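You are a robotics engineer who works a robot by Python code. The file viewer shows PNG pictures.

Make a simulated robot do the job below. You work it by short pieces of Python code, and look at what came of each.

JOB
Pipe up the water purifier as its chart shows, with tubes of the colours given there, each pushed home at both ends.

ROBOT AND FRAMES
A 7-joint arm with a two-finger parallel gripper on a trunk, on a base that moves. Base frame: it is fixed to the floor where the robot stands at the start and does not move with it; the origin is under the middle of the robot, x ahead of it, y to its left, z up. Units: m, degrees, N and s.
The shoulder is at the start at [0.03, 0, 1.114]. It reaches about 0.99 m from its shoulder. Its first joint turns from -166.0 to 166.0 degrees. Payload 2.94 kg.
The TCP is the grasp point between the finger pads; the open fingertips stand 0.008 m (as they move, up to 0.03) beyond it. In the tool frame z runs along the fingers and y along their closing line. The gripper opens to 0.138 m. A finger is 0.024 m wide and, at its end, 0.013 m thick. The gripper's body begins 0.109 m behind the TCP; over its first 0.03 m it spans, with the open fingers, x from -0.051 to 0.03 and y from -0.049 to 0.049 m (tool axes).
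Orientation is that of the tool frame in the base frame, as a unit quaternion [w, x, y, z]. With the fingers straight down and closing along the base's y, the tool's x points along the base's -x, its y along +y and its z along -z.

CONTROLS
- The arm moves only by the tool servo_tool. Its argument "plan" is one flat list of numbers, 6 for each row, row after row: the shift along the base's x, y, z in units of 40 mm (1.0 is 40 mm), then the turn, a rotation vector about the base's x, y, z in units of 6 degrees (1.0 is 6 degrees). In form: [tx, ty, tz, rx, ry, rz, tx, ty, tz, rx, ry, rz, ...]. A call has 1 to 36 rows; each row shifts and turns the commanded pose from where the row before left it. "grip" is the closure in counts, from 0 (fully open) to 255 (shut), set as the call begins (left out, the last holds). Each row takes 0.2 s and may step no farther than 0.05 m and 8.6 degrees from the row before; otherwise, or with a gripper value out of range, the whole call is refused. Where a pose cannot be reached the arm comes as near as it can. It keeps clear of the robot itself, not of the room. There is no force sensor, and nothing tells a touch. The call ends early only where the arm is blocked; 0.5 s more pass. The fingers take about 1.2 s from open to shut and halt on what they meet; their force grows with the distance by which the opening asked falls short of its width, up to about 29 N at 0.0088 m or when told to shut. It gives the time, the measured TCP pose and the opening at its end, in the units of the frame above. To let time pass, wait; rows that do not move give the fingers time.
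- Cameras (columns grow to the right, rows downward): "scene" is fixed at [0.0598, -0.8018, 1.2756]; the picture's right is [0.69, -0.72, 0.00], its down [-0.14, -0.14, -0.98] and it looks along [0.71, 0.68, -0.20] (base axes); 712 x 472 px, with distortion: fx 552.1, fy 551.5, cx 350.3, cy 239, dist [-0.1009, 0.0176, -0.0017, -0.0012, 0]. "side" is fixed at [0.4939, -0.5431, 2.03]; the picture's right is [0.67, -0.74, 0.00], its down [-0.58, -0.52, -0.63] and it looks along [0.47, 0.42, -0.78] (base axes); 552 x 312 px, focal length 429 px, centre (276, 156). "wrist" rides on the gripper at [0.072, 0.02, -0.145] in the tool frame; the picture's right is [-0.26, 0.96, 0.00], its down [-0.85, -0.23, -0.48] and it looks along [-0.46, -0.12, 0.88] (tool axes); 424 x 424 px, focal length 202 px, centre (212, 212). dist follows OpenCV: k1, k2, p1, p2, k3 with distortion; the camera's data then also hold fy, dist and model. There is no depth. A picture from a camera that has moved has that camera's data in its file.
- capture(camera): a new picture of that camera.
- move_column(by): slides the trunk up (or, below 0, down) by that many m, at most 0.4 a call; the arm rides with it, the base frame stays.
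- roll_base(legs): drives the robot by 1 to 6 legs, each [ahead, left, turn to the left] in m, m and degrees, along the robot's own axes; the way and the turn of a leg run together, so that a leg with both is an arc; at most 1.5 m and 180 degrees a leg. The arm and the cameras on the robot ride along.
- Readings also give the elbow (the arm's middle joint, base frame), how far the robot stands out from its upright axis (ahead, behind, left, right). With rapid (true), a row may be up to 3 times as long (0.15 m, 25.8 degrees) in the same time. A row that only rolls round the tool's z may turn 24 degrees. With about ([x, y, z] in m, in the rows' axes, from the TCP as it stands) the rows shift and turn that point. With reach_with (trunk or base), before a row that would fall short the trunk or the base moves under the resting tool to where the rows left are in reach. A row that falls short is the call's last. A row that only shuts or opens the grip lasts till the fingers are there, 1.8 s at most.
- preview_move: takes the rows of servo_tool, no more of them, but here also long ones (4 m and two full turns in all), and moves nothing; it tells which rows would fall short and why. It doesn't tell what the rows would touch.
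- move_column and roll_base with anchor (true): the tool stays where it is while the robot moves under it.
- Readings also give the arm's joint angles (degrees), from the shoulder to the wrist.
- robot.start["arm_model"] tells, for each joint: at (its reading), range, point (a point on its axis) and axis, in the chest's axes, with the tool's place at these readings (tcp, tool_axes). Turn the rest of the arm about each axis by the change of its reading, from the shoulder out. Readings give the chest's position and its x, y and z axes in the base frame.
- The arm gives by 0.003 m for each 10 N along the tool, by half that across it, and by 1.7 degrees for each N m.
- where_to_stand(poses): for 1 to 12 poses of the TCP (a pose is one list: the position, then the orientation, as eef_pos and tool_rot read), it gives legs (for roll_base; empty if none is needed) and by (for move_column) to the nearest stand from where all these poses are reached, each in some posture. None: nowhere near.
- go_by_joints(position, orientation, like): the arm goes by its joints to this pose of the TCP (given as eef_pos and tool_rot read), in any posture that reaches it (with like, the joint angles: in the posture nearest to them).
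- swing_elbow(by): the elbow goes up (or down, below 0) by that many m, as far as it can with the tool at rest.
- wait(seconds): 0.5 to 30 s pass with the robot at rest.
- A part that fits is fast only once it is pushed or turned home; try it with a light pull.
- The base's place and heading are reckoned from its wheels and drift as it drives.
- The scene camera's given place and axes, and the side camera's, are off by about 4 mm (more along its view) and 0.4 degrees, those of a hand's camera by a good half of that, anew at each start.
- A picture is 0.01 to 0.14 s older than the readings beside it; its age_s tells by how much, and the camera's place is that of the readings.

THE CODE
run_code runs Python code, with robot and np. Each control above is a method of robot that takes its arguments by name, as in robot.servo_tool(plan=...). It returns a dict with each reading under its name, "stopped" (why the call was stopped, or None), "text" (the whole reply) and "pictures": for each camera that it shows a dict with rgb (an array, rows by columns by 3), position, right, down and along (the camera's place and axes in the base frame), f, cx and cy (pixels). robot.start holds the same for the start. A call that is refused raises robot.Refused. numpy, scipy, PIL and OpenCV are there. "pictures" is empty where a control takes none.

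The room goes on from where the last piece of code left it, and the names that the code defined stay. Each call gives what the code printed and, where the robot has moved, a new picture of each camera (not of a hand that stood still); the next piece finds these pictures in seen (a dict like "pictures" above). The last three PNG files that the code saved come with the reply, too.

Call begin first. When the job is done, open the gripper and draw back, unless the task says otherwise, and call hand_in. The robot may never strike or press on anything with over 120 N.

Request:
begin()

```text
The code runs in /workdir/runs/start0.
time: 0.0
eef_pos: [0.2649, -0.225, 1.0437]
tool_rot: [-0.001, 0.0, 1.0, 0.0]
gripper_width: 0.1381
joint angles: [34.8, -3.8, -8.6, 126.2, -0.7, 57.5, -43.0]
elbow: [0.0366, -0.0087, 1.4755]
trunk travel left (down, up): [-0.335, 0.119]
robot x, y, heading: [-0.0026, -0.0011, -0.1]
stands out: [0.316, 0.283, 0.283, 0.317]
chest position: [-0.0002, -0.0001, 1.1143]
chest axes: [[1.0, 0.0, 0.0], [0.0, 1.0, 0.0], [0.0, 0.0, 1.0]]
at 0 s; pictures: scene, wrist, side
```

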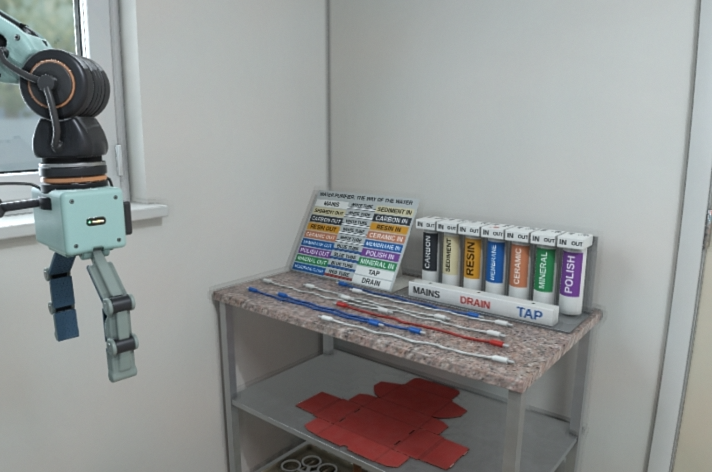

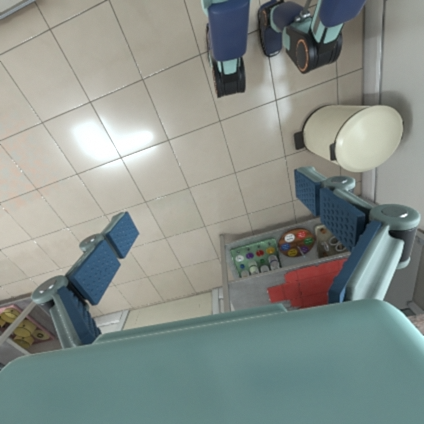

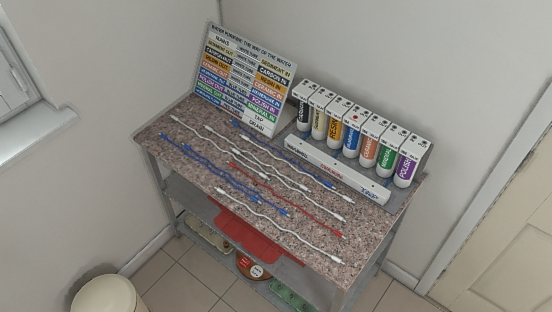

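```python
import cv2, json
from PIL import Image
S=robot.start
print({k:v for k,v in S.items() if k not in('pictures',)})
for k,p in S['pictures'].items():
    print(k,{a:b for a,b in p.items() if a!='rgb'})
def zoom(rgb,box,s,name):
    x0,y0,x1,y1=box
    im=Image.fromarray(rgb[y0:y1,x0:x1]).resize((int((x1-x0)*s),int((y1-y0)*s)),Image.LANCZOS); im.save(name)
zoom(S['pictures']['scene']['rgb'],(280,180,430,300),8,'a.png')
zoom(S['pictures']['scene']['rgb'],(220,190,620,400),3.5,'b.png')
zoom(S['pictures']['side']['rgb'],(120,10,450,300),4,'c.png')
```

```text
{'stopped': None, 'text': 'time: 0.0\neef_pos: [0.2649, -0.225, 1.0437]\ntool_rot: [-0.001, 0.0, 1.0, 0.0]\ngripper_width: 0.1381\njoint angles: [34.8, -3.8, -8.6, 126.2, -0.7, 57.5, -43.0]\nelbow: [0.0366, -0.0087, 1.4755]\ntrunk travel left (down, up): [-0.335, 0.119]\nrobot x, y, heading: [-0.0026, -0.0011, -0.1]\nstands out: [0.316, 0.283, 0.283, 0.317]\nchest position: [-0.0002, -0.0001, 1.1143]\nchest axes: [[1.0, 0.0, 0.0], [0.0, 1.0, 0.0], [0.0, 0.0, 1.0]]', 'time': 0.0, 'eef_pos': [0.2649, -0.225, 1.0437], 'tool_rot': [-0.001, 0.0, 1.0, 0.0], 'gripper_width': 0.1381, 'joint angles': [34.8, -3.8, -8.6, 126.2, -0.7, 57.5, -43.0], 'elbow': [0.0366, -0.0087, 1.4755], 'trunk travel left (down, up)': [-0.335, 0.119], 'robot x, y, heading': [-0.0026, -0.0011, -0.1], 'stands out': [0.316, 0.283, 0.283, 0.317], 'chest position': [-0.0002, -0.0001, 1.1143], 'chest axes': [[1.0, 0.0, 0.0], [0.0, 1.0, 0.0], [0.0, 0.0, 1.0]], 'arm_model': {'at': [34.83, -3.77, -8.58, 126.2, -0.66, 57.52, -43.03], 'range': [[-164.0, 164.0], [-84.0, 118.0], [-147.0, 147.0], [2.0, 147.0], [-164.0, 164.0], [-115.0, 115.0], [-172.0, 172.0]], 'point': [[0.03, 0.0, -0.14], [0.03, 0.0, 0.0], [0.0242, 0.0041, 0.1078], [0.0354, -0.0099, 0.3614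], [0.1176, -0.0872, 0.3302], [0.2643, -0.2243, 0.2024], [0.2643, -0.2243, 0.1324]], 'axis': [[0.0, 0.0, -1.0], [0.5712, 0.8208, 0.0], [-0.054, 0.0376, 0.9978], [0.687, 0.7266, 0.0098], [0.6167, -0.5757, -0.5369], [0.6825, 0.7309, 0.0001], [0.0001, 0.0, -1.0]], 'slides': [False, False, False, False, False, False, False], 'tcp': [0.2644, -0.2243, -0.0696], 'tool_axes': [[-1.0, 0.0001, -0.0001], [0.0001, 1.0, 0.0], [0.0001, 0.0, -1.0]]}}
scene {'position': array([ 0.0598, -0.8018,  1.2756]), 'right': array([ 0.6928, -0.7211,  0.    ]), 'down': array([-0.1413, -0.1358, -0.9806]), 'along': array([ 0.7072,  0.6794, -0.196 ]), 'f': 552.1, 'cx': 350.3, 'cy': 239.0, 'fy': 551.5, 'dist': array([-0.1009,  0.0176, -0.0017, -0.0012,  0.    ]), 'model': 'radial', 'age_s': 0.086}
wrist {'position': array([ 0.1935, -0.2039,  1.1903]), 'right': array([2.616e-01, 9.651e-01, 9.000e-04]), 'down': array([ 0.8486, -0.2304,  0.4762]), 'along': array([ 0.4598, -0.1237, -0.8794]), 'f': 202.0, 'cx': 212.0, 'cy': 212.0, 'age_s': 0.089}
side {'position': array([ 0.4939, -0.5431,  2.03  ]), 'right': array([ 0.6703, -0.7421,  0.    ]), 'down': array([-0.5773, -0.5215, -0.6283]), 'along': array([ 0.4662,  0.4212, -0.778 ]), 'f': 428.6, 'cx': 276.0, 'cy': 156.0, 'age_s': 0.079}
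at 0 s; pictures: a.png, b.png, c.png
```

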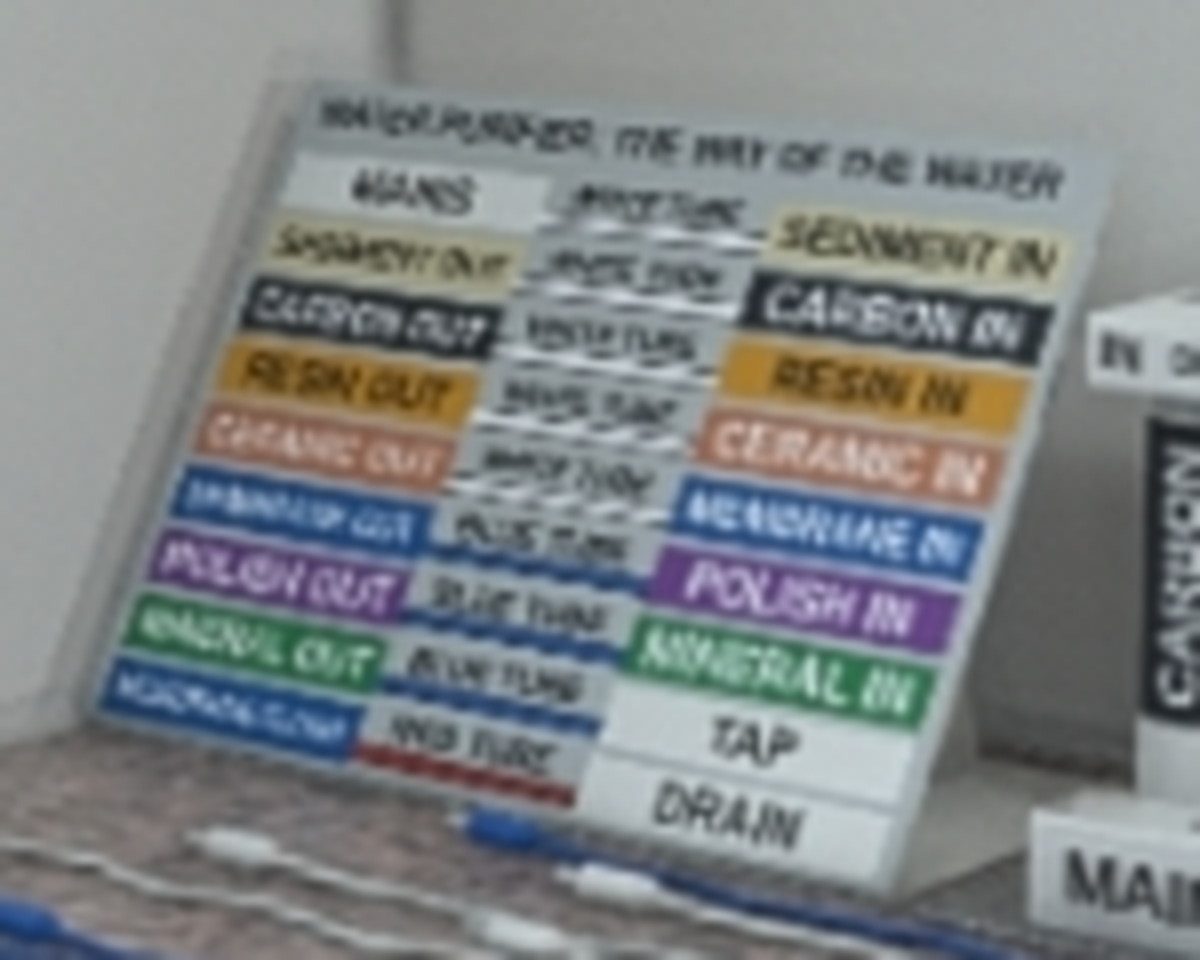

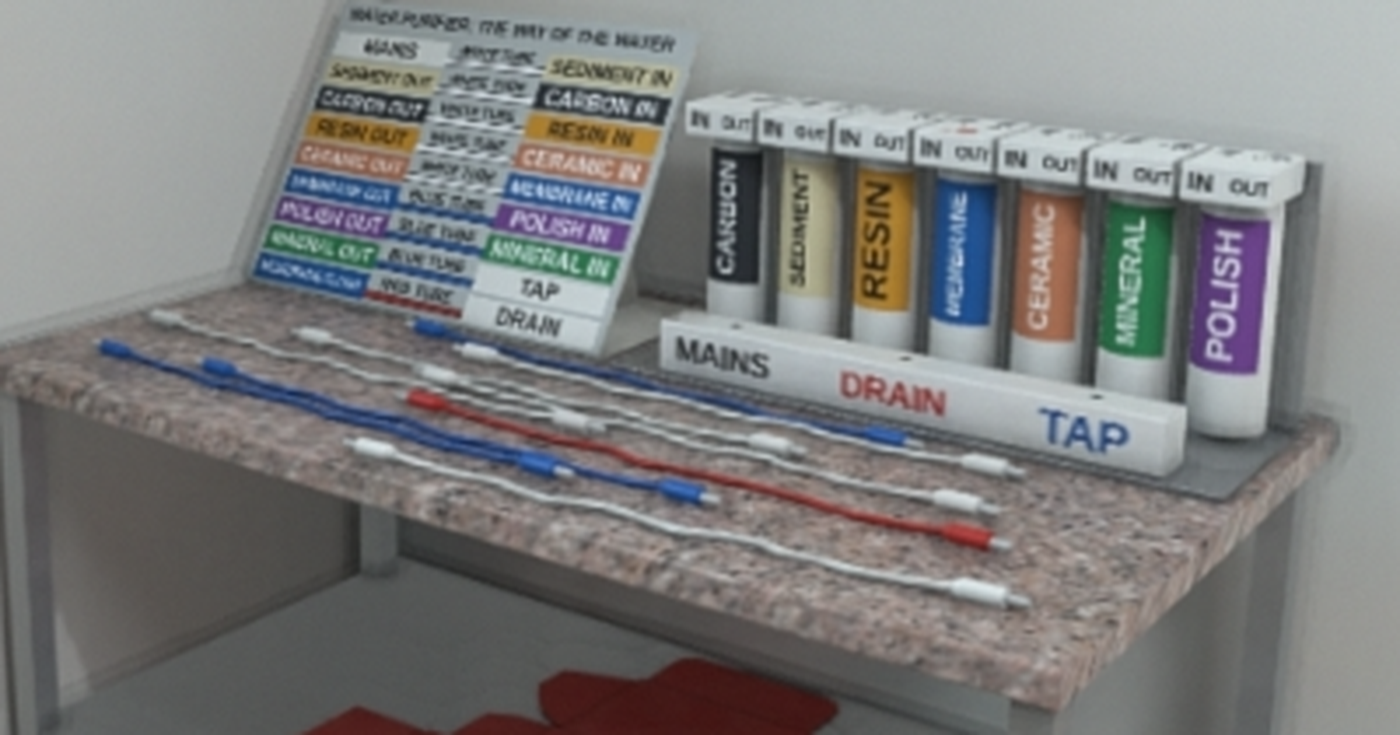

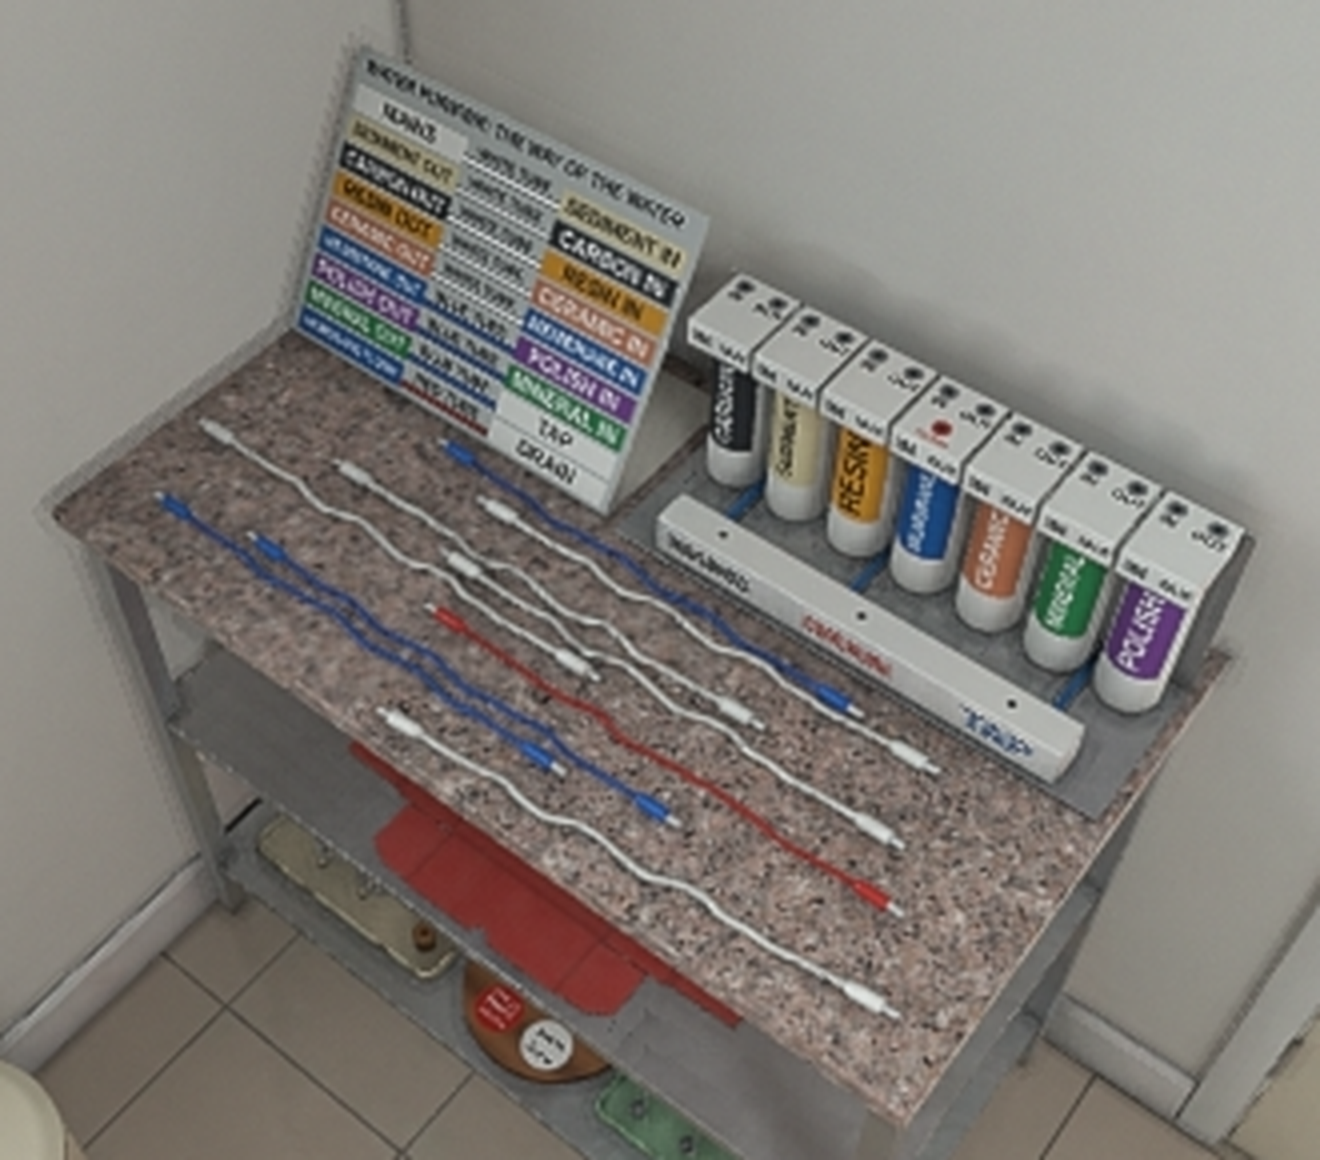

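```python
from scipy.spatial.transform import Rotation as Rot
def ray(c,u,v):
    if 'dist' in c and c.get('dist') is not None:
        K=np.array([[c['f'],0,c['cx']],[0,c.get('fy',c['f']),c['cy']],[0,0,1]])
        x,y=cv2.undistortPoints(np.array([[[u,v]]],float),K,np.array(c['dist']))[0,0]
    else: x,y=(u-c['cx'])/c['f'],(v-c['cy'])/c['f']
    d=np.array(c['right'])*x+np.array(c['down'])*y+np.array(c['along'])
    return np.array(c['position']),d/np.linalg.norm(d)
def proj(c,P):
    P=np.atleast_2d(P)-np.array(c['position'])
    Q=np.stack([P@c['right'],P@c['down'],P@c['along']],1)
    if 'dist' in c and c.get('dist') is not None:
        K=np.array([[c['f'],0,c['cx']],[0,c.get('fy',c['f']),c['cy']],[0,0,1]])
        return cv2.projectPoints(Q,np.zeros(3),np.zeros(3),K,np.array(c['dist']))[0][:,0]
    return Q[:,:2]/Q[:,2:]*c['f']+[c['cx'],c['cy']]
def tri(rs):
    A=np.zeros((3,3));b=np.zeros(3)
    for o,d in rs:
        M=np.eye(3)-np.outer(d,d);A+=M;b+=M@o
    P=np.linalg.solve(A,b)
    return P,[np.linalg.norm(np.cross(P-o,d)) for o,d in rs]
def onz(c,u,v,z):
    o,d=ray(c,u,v);return o+d*(z-o[2])/d[2]
sc=S['pictures']['scene'];sd=S['pictures']['side']
B=lambda u,v:(220+u/3.5-.5,190+v/3.5-.5)
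C=lambda u,v:(120+u/4-.5,10+v/4-.5)
np.set_printoptions(precision=4,suppress=True,linewidth=150)
pts={'mains':((737,326),(724,535)),'drain':((906,357),(861,616)),'tap':((1097,396),(1012,703)),'flush':((967,130),(942,428)),
'tabFR':((1060,680),(905,1117)),'tabFL':((0,370),(52,515)),'tabBR':((1338,420),(1228,655)),
'w_front_R':((980,594),(866,998)),'w_front_L':((373,448),(402,722)),'red R':((966,538),(873,893)),'red L':((427,400),(449,620)),
'blue L':((114,349),(174,507)),'headFL':((688,102),(688,317)),'chartTR':((702,32),(709,218)),'chartBR':((598,358),(608,515))}
for k,(a,b) in pts.items():
    print(k,*tri([ray(sc,*B(*a)),ray(sd,*C(*b))]))
```

```text
mains [1.3034 0.0738 0.8486] [np.float64(0.004125582610468885), np.float64(0.0041255826104686965)]
drain [ 1.3106 -0.0773  0.8519] [np.float64(0.0028492032760518418), np.float64(0.0028492032760515976)]
tap [ 1.323  -0.2273  0.8505] [np.float64(0.0020999132882253886), np.float64(0.00209991328822545)]
flush [ 1.3976 -0.0717  1.0158] [np.float64(0.0036463626105820587), np.float64(0.0036463626105821315)]
tabFR [ 0.9983 -0.3657  0.7919] [np.float64(0.0006002247163211165), np.float64(0.0006002247163212533)]
tabFL [0.9386 0.6017 0.7805] [np.float64(0.00473674550859038), np.float64(0.0047367455085903015)]
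tabBR [ 1.5294 -0.3302  0.8039] [np.float64(0.00024040362348132417), np.float64(0.00024040362348144793)]
w_front_R [ 1.0487 -0.2881  0.8045] [np.float64(0.0019529042905724128), np.float64(0.0019529042905722823)]
w_front_L [0.9846 0.1667 0.8032] [np.float64(0.004045808449428847), np.float64(0.004045808449428596)]
red R [ 1.1253 -0.2364  0.8034] [np.float64(0.002785128022604789), np.float64(0.0027851280226048472)]
red L [1.0894 0.2157 0.8044] [np.float64(0.003691210615865666), np.float64(0.0036912106158659306)]
blue L [1.0087 0.5125 0.8014] [np.float64(0.005454532860515379), np.float64(0.0054545328605153905)]
headFL [1.3602 0.1719 1.0146] [np.float64(0.0039034220282767643), np.float64(0.0039034220282770267)]
chartTR [1.4253 0.2065 1.0653] [np.float64(0.004529147976377674), np.float64(0.00452914797637756)]
chartBR [1.2804 0.1981 0.8007] [np.float64(0.005609640340160108), np.float64(0.00560964034016007)]
at 0 s; pictures: none, as the robot has not moved
```

```python
wr=S['pictures']['wrist']
print(tri([ray(wr,368,138),ray(sd,103,300)]))
print(onz(wr,305,135,0.0), onz(wr,226,95,0.02), onz(wr,305,72,0.02))
print(robot.where_to_stand(poses=[[1.45,0.17,1.06,0,0.3827*0+0.0,0.9239,0.0]]) if False else '')
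help(robot)
zoom(wr['rgb'],(0,0,424,424),2.5,'a.png')
```

```text
(array([0.4989, 0.4198, 0.2711]), [np.float64(0.0065734946725168756), np.float64(0.006573494672516725)])
[0.4817 0.2545 0.    ] [ 0.1797 -0.1263  0.02  ] [0.1859 0.261  0.02  ]

Help on Robot in module __main__ object:

class Robot(builtins.object)
 |  Methods defined here:
 |
 |  __getattr__(self, name)
 |
 |  __init__(self)
 |      Initialize self.  See help(type(self)) for accurate signature.
 |
 |  ----------------------------------------------------------------------
 |  Data descriptors defined here:
 |
 |  __dict__
 |      dictionary for instance variables
 |
 |  __weakref__
 |      list of weak references to the object
 |
 |  ----------------------------------------------------------------------
 |  Data and other attributes defined here:
 |
 |  Refused = <class '__main__.Refused'>
at 0 s; pictures: a.png
```

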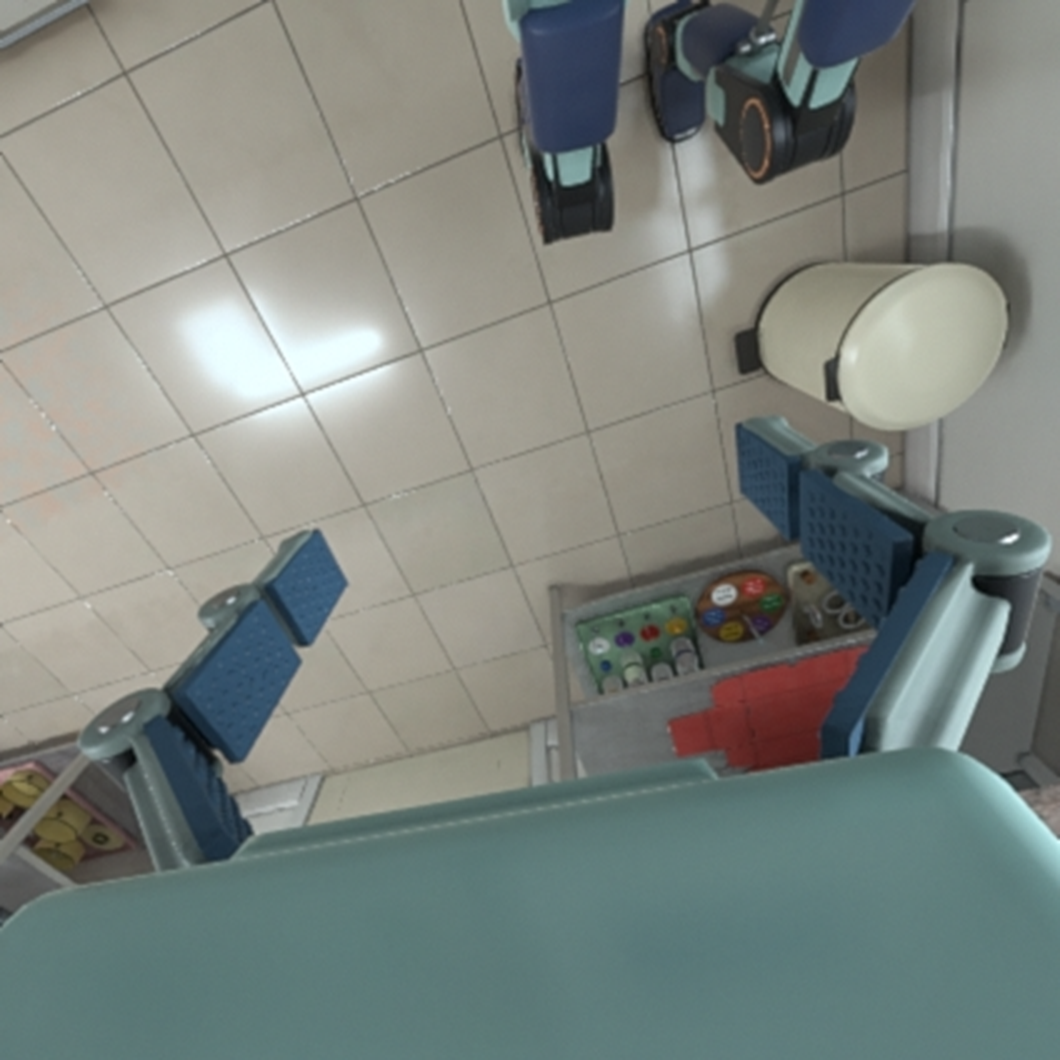

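```python
print(onz(wr,295,140,0.03))
r=robot.roll_base(legs=[[0.0,-0.12,0],[0.58,0,0]])
print(r['text'])
```

```text
[0.4865 0.1888 0.03  ]
time: 4.4
eef_pos: [0.8316, -0.3432, 1.0448]
tool_rot: [0.0, 0.004, 1.0, 0.0]
gripper_width: 0.1381
joint angles: [34.8, -3.7, -8.5, 126.1, -0.7, 57.6, -42.9]
elbow: [0.6071, -0.1278, 1.4773]
trunk travel left (down, up): [-0.335, 0.119]
robot x, y, heading: [0.5719, -0.1181, -0.7]
stands out: [0.317, 0.283, 0.283, 0.317]
chest position: [0.5702, -0.1176, 1.1141]
chest axes: [[1.0, -0.0081, -0.0007], [0.0081, 1.0, 0.0], [0.0007, 0.0, 1.0]]
at 4 s; pictures: scene, wrist, side
```

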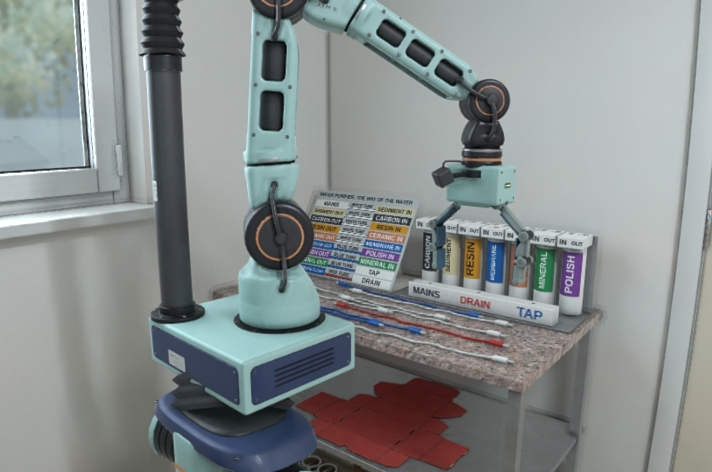

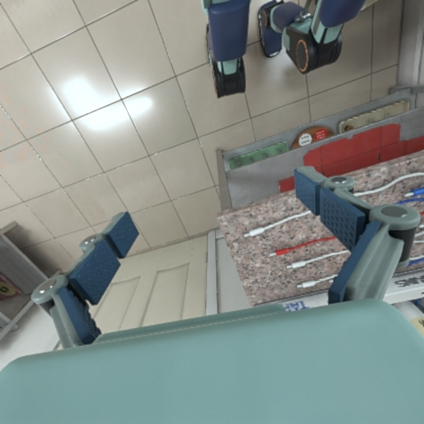

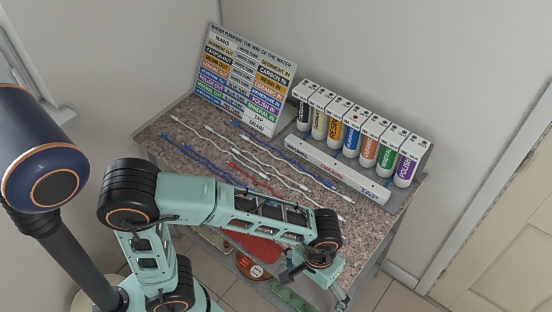

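```python
st=r
def q2R(q): return Rot.from_quat([q[1],q[2],q[3],q[0]]).as_matrix()
def R2q(R):
    x,y,z,w=Rot.from_matrix(R).as_quat();return [float(w),float(x),float(y),float(z)]
def cur(): return np.array(st['eef_pos'],float),q2R(st['tool_rot'])
def unit(v): v=np.array(v,float);return v/np.linalg.norm(v)
def Rzy(z,y):
    z=unit(z);y=np.array(y,float);y=unit(y-z*(y@z));return np.stack([np.cross(y,z),y,z],1)
def Rzx(z,x):
    z=unit(z);x=np.array(x,float);x=unit(x-z*(x@z));return np.stack([x,np.cross(z,x),z],1)
def Rz(a): return Rot.from_euler('z',a,degrees=True).as_matrix()
def Rtool(yaw,pitch):
    # fingers point along heading yaw, pitch below horizontal (90 = straight down); camera underneath / on near side
    p=np.radians(pitch);return Rz(yaw)@Rzy([np.cos(p),0,-np.sin(p)],[0,1,0])
def rows_between(p0,R0,p1,R1,step=0.04,ang=7.5):
    rv=Rot.from_matrix(R1@R0.T).as_rotvec(degrees=True);d=np.array(p1)-p0
    n=max(1,int(np.ceil(max(np.linalg.norm(d)/step,np.linalg.norm(rv)/ang))))
    return [list(d/n/0.04)+list(rv/n/6)]*n
def path_rows(wps,step=0.04,ang=7.5):
    p,R=cur();rows=[]
    for p1,R1 in wps:
        p1=p if p1 is None else np.array(p1,float);R1=R if R1 is None else R1
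        rows+=rows_between(p,R,p1,R1,step,ang);p,R=p1,R1
    return rows
def flat(rows): return [float(x) for r_ in rows for x in r_]
def send(rows,grip=None,**kw):
    global st
    for i in range(0,len(rows),36):
        a=dict(plan=flat(rows[i:i+36]),**kw)
        if grip is not None:a['grip']=int(grip)
        st=robot.servo_tool(**a)
        if st['stopped']: print('STOPPED',st['stopped']);return False
    return True
def go(wps,step=0.04,ang=7.5,grip=None,**kw):
    return send(path_rows(wps,step,ang),grip,**kw)
def prev(wps):
    rows=path_rows(wps,step=0.3,ang=45)
    return robot.preview_move(plan=flat(rows))['text']
def show():
    print('t',st['time'],'pos',st['eef_pos'],'q',st['tool_rot'],'w',st['gripper_width'],'J',st['joint angles'],'elbow',st['elbow'])
def cap(c='wrist'):
    return robot.capture(camera=c)['pictures'][c]
R0=Rtool(4,90)
print(prev([([0.95,-0.2,1.0],R0),([1.05,-0.15,0.95],R0)]))
go([([0.95,-0.2,1.0],R0),([1.05,-0.15,0.95],R0)]);print(st['text']);print(st['pictures'].keys())
```

```text
every row is in reach
time: 6.7
eef_pos: [1.0497, -0.1506, 0.9501]
tool_rot: [-0.002, -0.034, 0.999, 0.0]
gripper_width: 0.1381
joint angles: [10.5, 23.3, 8.4, 109.2, -4.6, 48.1, -4.1]
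elbow: [0.7674, -0.1466, 1.4306]
joints allow a turn about the tool's z of: [230.0, -210.0]
trunk travel left (down, up): [-0.335, 0.119]
robot x, y, heading: [0.5661, -0.1192, -0.6]
stands out: [0.535, 0.283, 0.283, 0.283]
chest position: [0.5664, -0.1168, 1.1139]
chest axes: [[1.0, -0.0081, 0.0003], [0.0081, 1.0, 0.0], [-0.0003, 0.0, 1.0]]
dict_keys([])
at 7 s; pictures: scene, wrist, side
```

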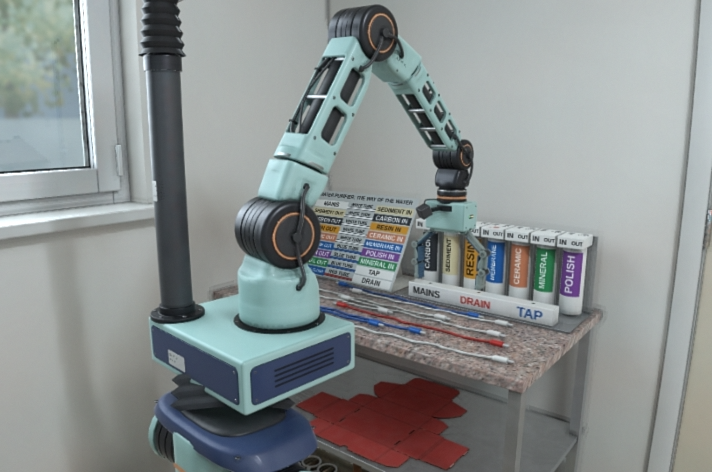

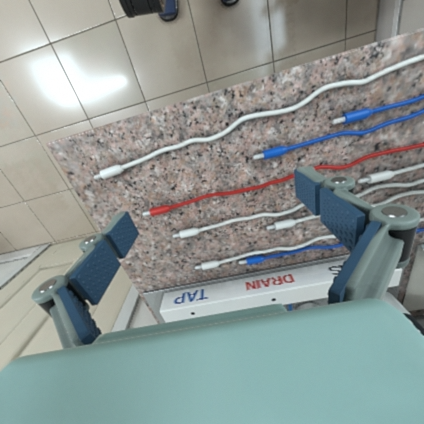

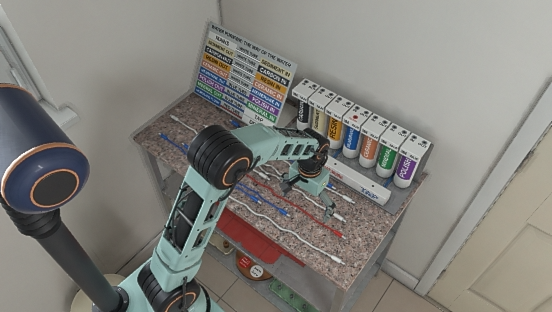

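```python
st=robot.roll_base(legs=[[0.07,0,0]]);print(st['text'])
G={}
for g in (180,215,235,255):
    send([[0]*6],grip=g);G[g]=(cap(),st['gripper_width']);print(g,st['gripper_width'],st['time'],st['eef_pos'])
im=np.hstack([G[g][0]['rgb'][130:350,110:330] for g in G]);Image.fromarray(im).resize((880*2,220*2),Image.LANCZOS).save('a.png')
zoom(G[255][0]['rgb'],(130,150,290,340),6,'b.png')
s=cap('scene');zoom(s['rgb'],(400,170,540,330),6,'c.png')
```

```text
time: 7.9
eef_pos: [1.1196, -0.1515, 0.9493]
tool_rot: [0.0, -0.034, 0.999, 0.0]
gripper_width: 0.1381
joint angles: [10.7, 23.1, 8.5, 109.6, -4.5, 47.7, -4.2]
elbow: [0.8383, -0.1467, 1.4335]
trunk travel left (down, up): [-0.335, 0.119]
robot x, y, heading: [0.6375, -0.1196, -0.6]
stands out: [0.534, 0.283, 0.283, 0.283]
chest position: [0.6382, -0.119, 1.1151]
chest axes: [[1.0, -0.0086, -0.0003], [0.0086, 1.0, 0.0], [0.0003, 0.0, 1.0]]
180 0.0406 9.0 [1.1198, -0.1515, 0.9494]
215 0.0217 9.6 [1.1198, -0.1515, 0.9494]
235 0.0106 10.2 [1.1198, -0.1515, 0.9494]
255 0.0 10.8 [1.1198, -0.1515, 0.9494]
at 11 s; pictures: scene, wrist, side, a.png, b.png, c.png
```

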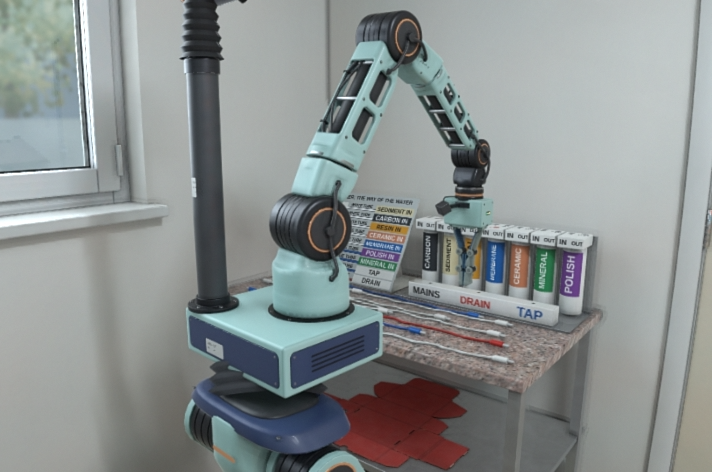

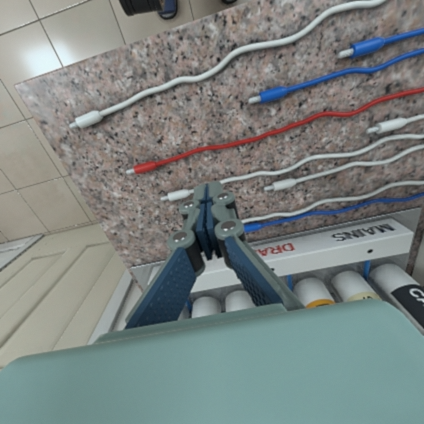

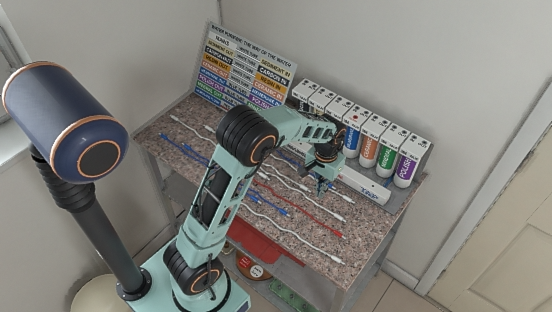

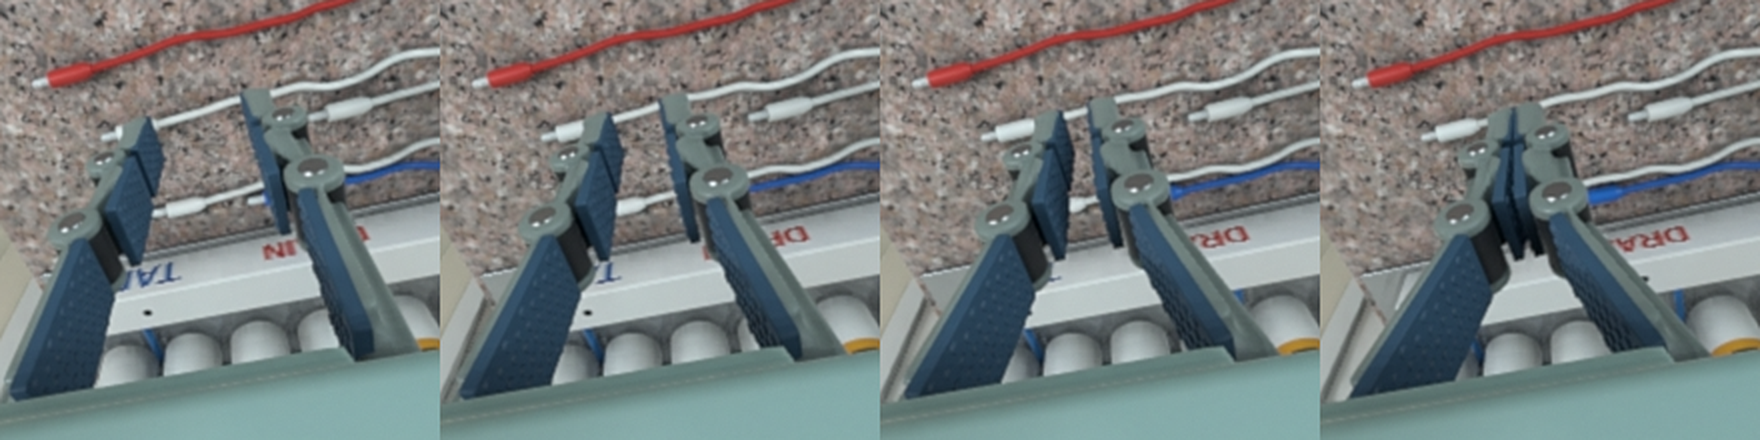

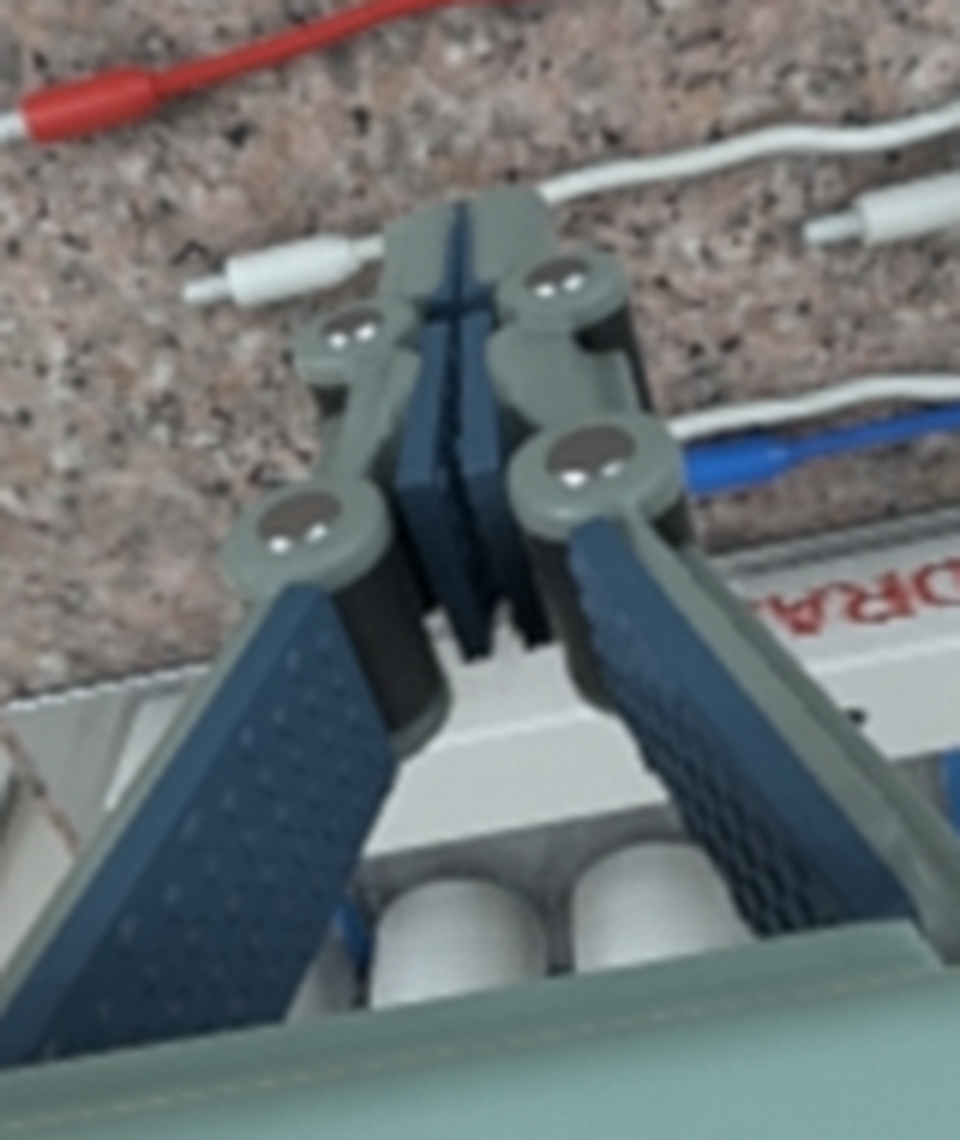

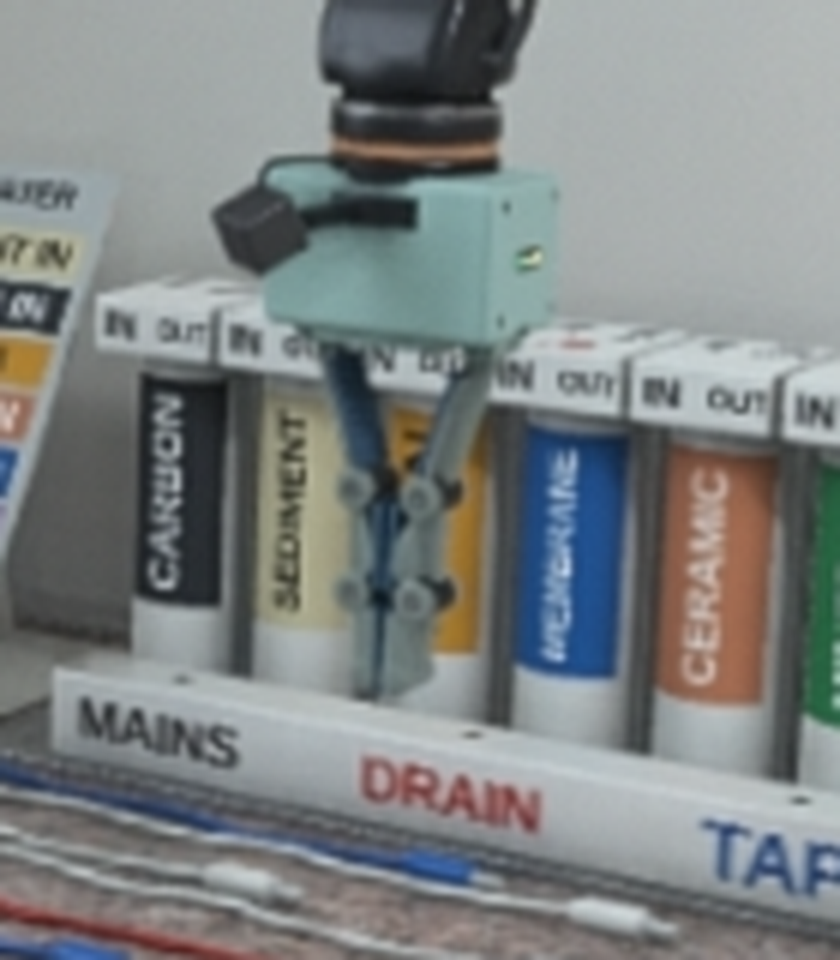

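```python
def toolcam(c,p,R):
    d=dict(c);d['position']=R.T@(np.array(c['position'])-p)
    for k in('right','down','along'):d[k]=R.T@np.array(c[k])
    return d
p,R=cur();tc=toolcam(G[255][0],p,R)
print({k:v for k,v in tc.items() if k!='rgb'})
def onplane(c,u,v,P0,n):
    o,d=ray(c,u,v);n=np.array(n,float);return o+d*((np.array(P0)-o)@n)/(d@n)
for uv in [(462,203),(455,305),(450,485),(390,220),(545,190)]:
    u,v=130+uv[0]/6-.5,150+uv[1]/6-.5
    print(uv,onplane(tc,u,v,[0.012,0,0],[1,0,0]),onplane(tc,u,v,[0,0,0],[0,1,0]))
print(proj(s,[p,p+R@[0,0,0.03]]), (400+375/6,170+695/6))
send([[0]*6],grip=0)
R1=Rtool(4,60)
print(prev([([1.2,-0.15,1.15],R1),([1.40,-0.2,1.09],R1),([1.38,0.1,1.09],R1)]))
```

```text
{'position': array([ 0.07  ,  0.0203, -0.1456]), 'right': array([-0.2625,  0.9649,  0.0001]), 'down': array([-0.8498, -0.2312, -0.4736]), 'along': array([-0.4569, -0.1245,  0.8807]), 'f': 202.0, 'cx': 212.0, 'cy': 212.0, 'age_s': 0.094}
(462, 203) [ 0.012  -0.0005  0.0214] [0.0133 0.     0.0176]
(455, 305) [ 0.012  -0.0005 -0.0137] [ 0.0133  0.     -0.0166]
(450, 485) [ 0.012   0.0003 -0.053 ] [ 0.0113  0.     -0.0518]
(390, 220) [ 0.012  -0.0115  0.0221] [ 0.033   0.     -0.0385]
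(545, 190) [0.012  0.0118 0.0179] [-0.0691  0.      0.2465]
[[466.309  274.6722]
 [465.7213 287.2745]] (462.5, 285.8333333333333)
every row is in reach
at 12 s; pictures: scene, wrist, side
```

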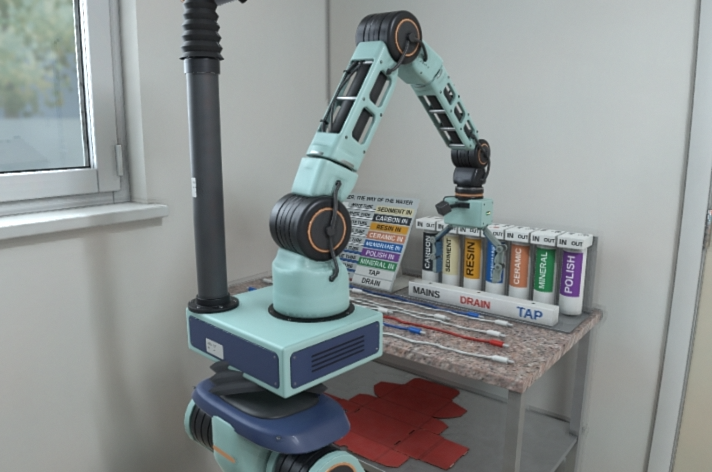

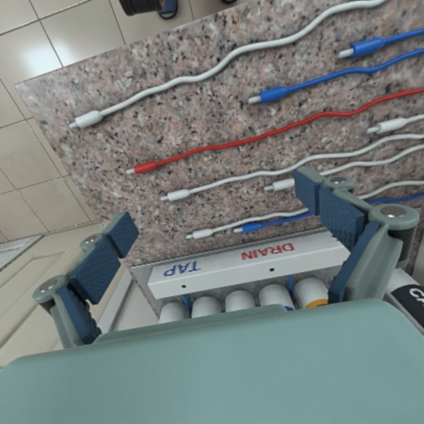

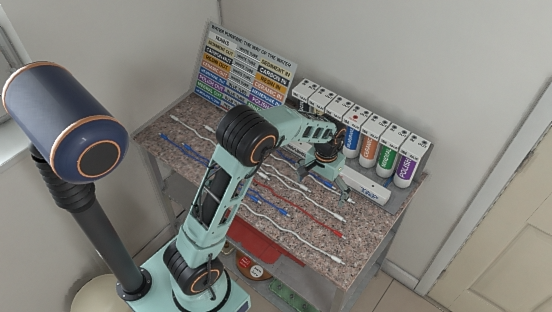

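```python
V=[]
def snap(tag=None):
    c=cap();c=dict(c);c['p'],c['R']=cur();c['tag']=tag;V.append(c);return c
go([([1.2,-0.15,1.15],R1)])
for y,pit,x,z in[(-0.25,65,1.44,1.08),(-0.12,65,1.44,1.08),(0.0,65,1.43,1.08),(0.09,65,1.42,1.10)]:
    go([([x,y,z],Rtool(4,pit))]);snap();show()
def mosaic(ims,name,s=2,cols=2):
    ims=list(ims)
    while len(ims)%cols: ims.append(np.zeros_like(ims[0]))
    im=np.vstack([np.hstack(ims[i:i+cols]) for i in range(0,len(ims),cols)])
    Image.fromarray(im).resize((int(im.shape[1]*s),int(im.shape[0]*s)),Image.LANCZOS).save(name)
mosaic([v['rgb'][:330] for v in V],'a.png')
```

```text
t 15.9 pos [1.44, -0.2498, 1.0783] q [0.217, -0.037, 0.975, 0.009] w 0.1375 J [13.4, 58.1, 6.7, 29.7, 1.3, 68.1, -16.2] elbow [0.9888, -0.1945, 1.2737]
t 17.2 pos [1.441, -0.1212, 1.0797] q [0.22, -0.032, 0.975, 0.006] w 0.1375 J [1.8, 51.9, 4.0, 41.3, -1.6, 61.5, -3.8] elbow [0.9719, -0.1279, 1.3083]
t 18.4 pos [1.428, -0.0002, 1.0795] q [0.214, -0.032, 0.976, 0.008] w 0.1375 J [-9.6, 52.0, 1.7, 40.8, -4.3, 62.6, 7.3] elbow [0.9717, -0.0718, 1.309]
t 19.5 pos [1.4217, 0.0924, 1.1011] q [0.219, -0.035, 0.975, 0.009] w 0.1375 J [-17.9, 58.3, 0.3, 25.5, -6.0, 71.7, 14.0] elbow [0.9757, -0.0216, 1.2704]
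at 19 s; pictures: scene, wrist, side, a.png
```

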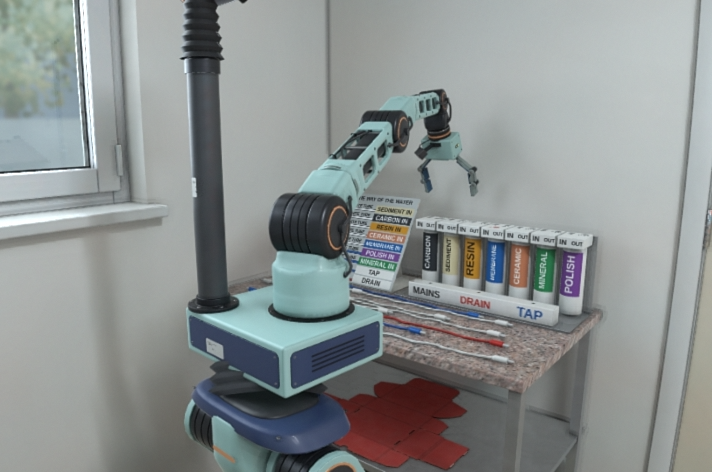

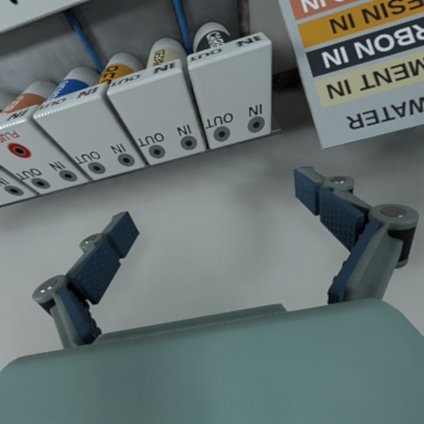

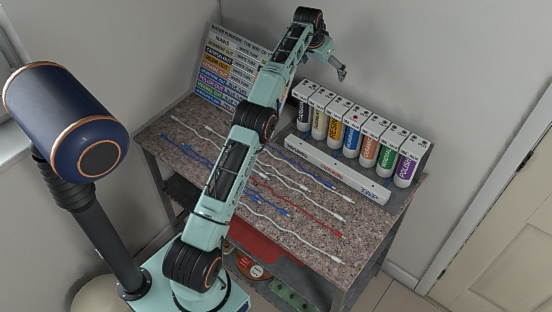

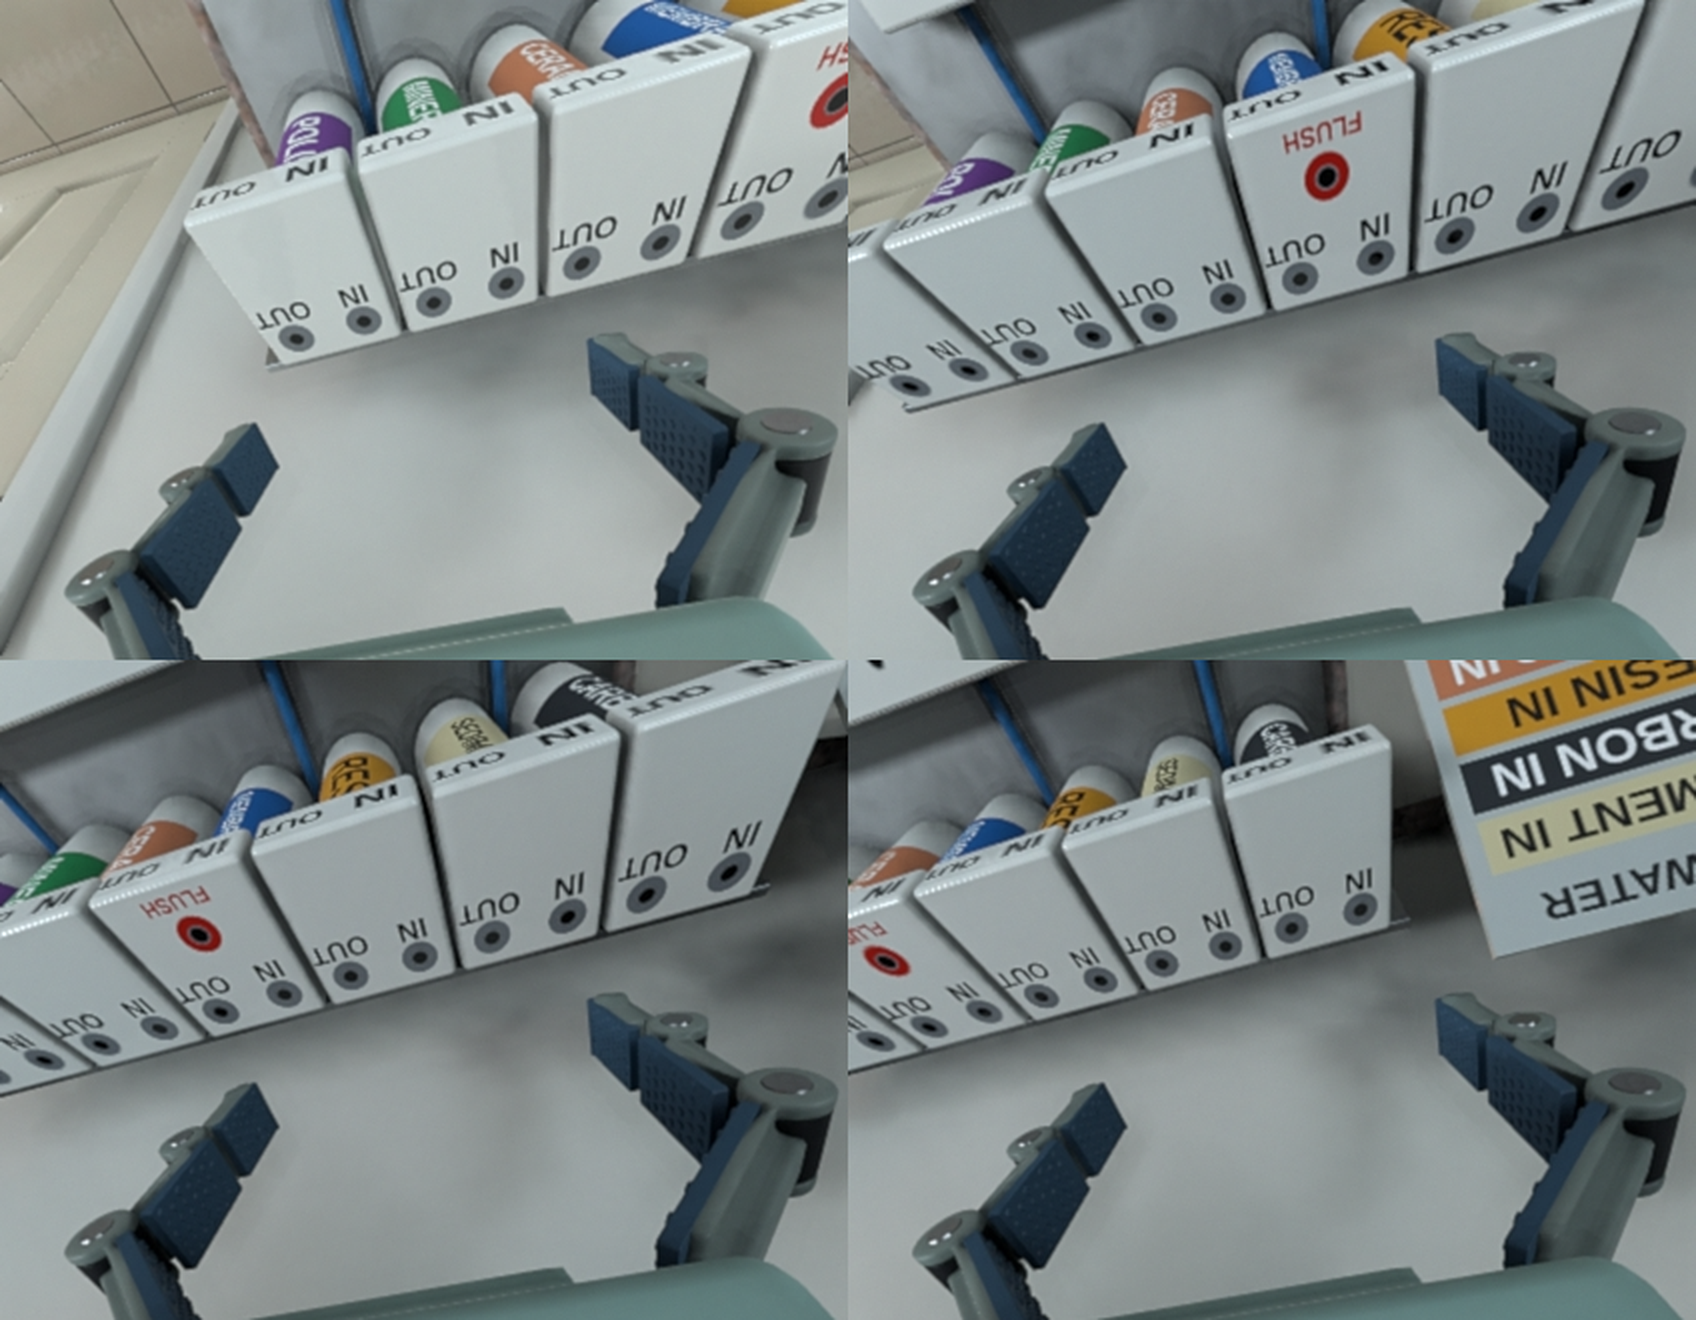

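```python
M=lambda i,u,v:((u-848*(i%2))/2-.5,(v-660*(i//2))/2-.5)
obs={'POL_OUT':[(0,296,339),(1,909,386)],'MIN_OUT':[(0,433,302),(1,1029,353)],'CER_IN':[(0,660,243),(1,1228,298),(2,158,1028)],'FLUSH':[(1,1327,177),(2,199,934),(3,886,961)],'RES_IN':[(2,420,957),(3,1100,979)],'CAR_IN':[(2,729,873),(3,1360,909)]}
for k,o in obs.items(): print(k,*tri([ray(V[i],*M(i,u,v)) for i,u,v in o]))
for pos,yaw,pit in[([1.40,0.05,1.09],4,45),([1.42,-0.08,1.07],4,45),([1.42,-0.22,1.07],4,45),([1.42,-0.15,1.08],-25,55),([1.40,-0.05,1.08],35,55),([1.36,-0.1,1.10],4,85)]:
    go([(pos,Rtool(yaw,pit))]);snap();show()
mosaic([v['rgb'][:330] for v in V[4:]],'a.png',s=1.4,cols=3)
```

```text
POL_OUT [ 1.4368 -0.3069  1.0171] [np.float64(0.0006892484035366333), np.float64(0.000689248403536462)]
MIN_OUT [ 1.432  -0.2365  1.0178] [np.float64(0.000416345144110414), np.float64(0.00041634514411033005)]
CER_IN [ 1.4254 -0.1323  1.0184] [np.float64(0.0008741260659341515), np.float64(0.0006057520955075749), np.float64(0.0006539913115412522)]
FLUSH [ 1.3846 -0.0831  1.0154] [np.float64(0.00013261166553431953), np.float64(0.00046458166806840413), np.float64(0.0003400219848778053)]
RES_IN [1.42   0.0068 1.0147] [np.float64(0.00015140661205706416), np.float64(0.00015140661205707425)]
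CAR_IN [1.4121 0.1479 1.0154] [np.float64(0.00029013102979159416), np.float64(0.00029013102979232296)]
t 20.8 pos [1.4005, 0.0496, 1.09] q [0.38, -0.035, 0.924, 0.014] w 0.1375 J [-20.7, 34.0, -6.6, 80.4, -12.4, 22.3, 21.5] elbow [0.886, -0.0423, 1.3929]
t 22.1 pos [1.4191, -0.081, 1.07] q [0.38, -0.032, 0.924, 0.013] w 0.1375 J [1.1, 34.7, 6.0, 82.5, -6.8, 18.2, 3.8] elbow [0.9008, -0.1215, 1.3917]
t 23.4 pos [1.4194, -0.2204, 1.069] q [0.383, -0.03, 0.923, 0.014] w 0.1375 J [25.1, 38.0, 21.6, 79.7, -2.0, 20.5, -15.7] elbow [0.8973, -0.2121, 1.3793]
t 24.9 pos [1.4201, -0.1496, 1.0805] q [0.297, 0.205, 0.93, -0.066] w 0.1375 J [-10.8, 41.9, -12.9, 64.0, -10.3, 43.5, 33.3] elbow [0.9322, -0.0792, 1.3613]
t 27.0 pos [1.4007, -0.0496, 1.0798] q [0.285, -0.29, 0.909, 0.087] w 0.1375 J [16.9, 43.0, 28.6, 65.7, 0.2, 45.6, -36.1] elbow [0.9301, -0.1842, 1.3571]
t 28.7 pos [1.3593, -0.1, 1.1002] q [0.048, -0.033, 0.998, 0.001] w 0.1375 J [-0.6, 63.0, 11.6, 11.9, -10.6, 99.9, -1.1] elbow [1.004, -0.1095, 1.2459]
at 29 s; pictures: scene, wrist, side, a.png
```

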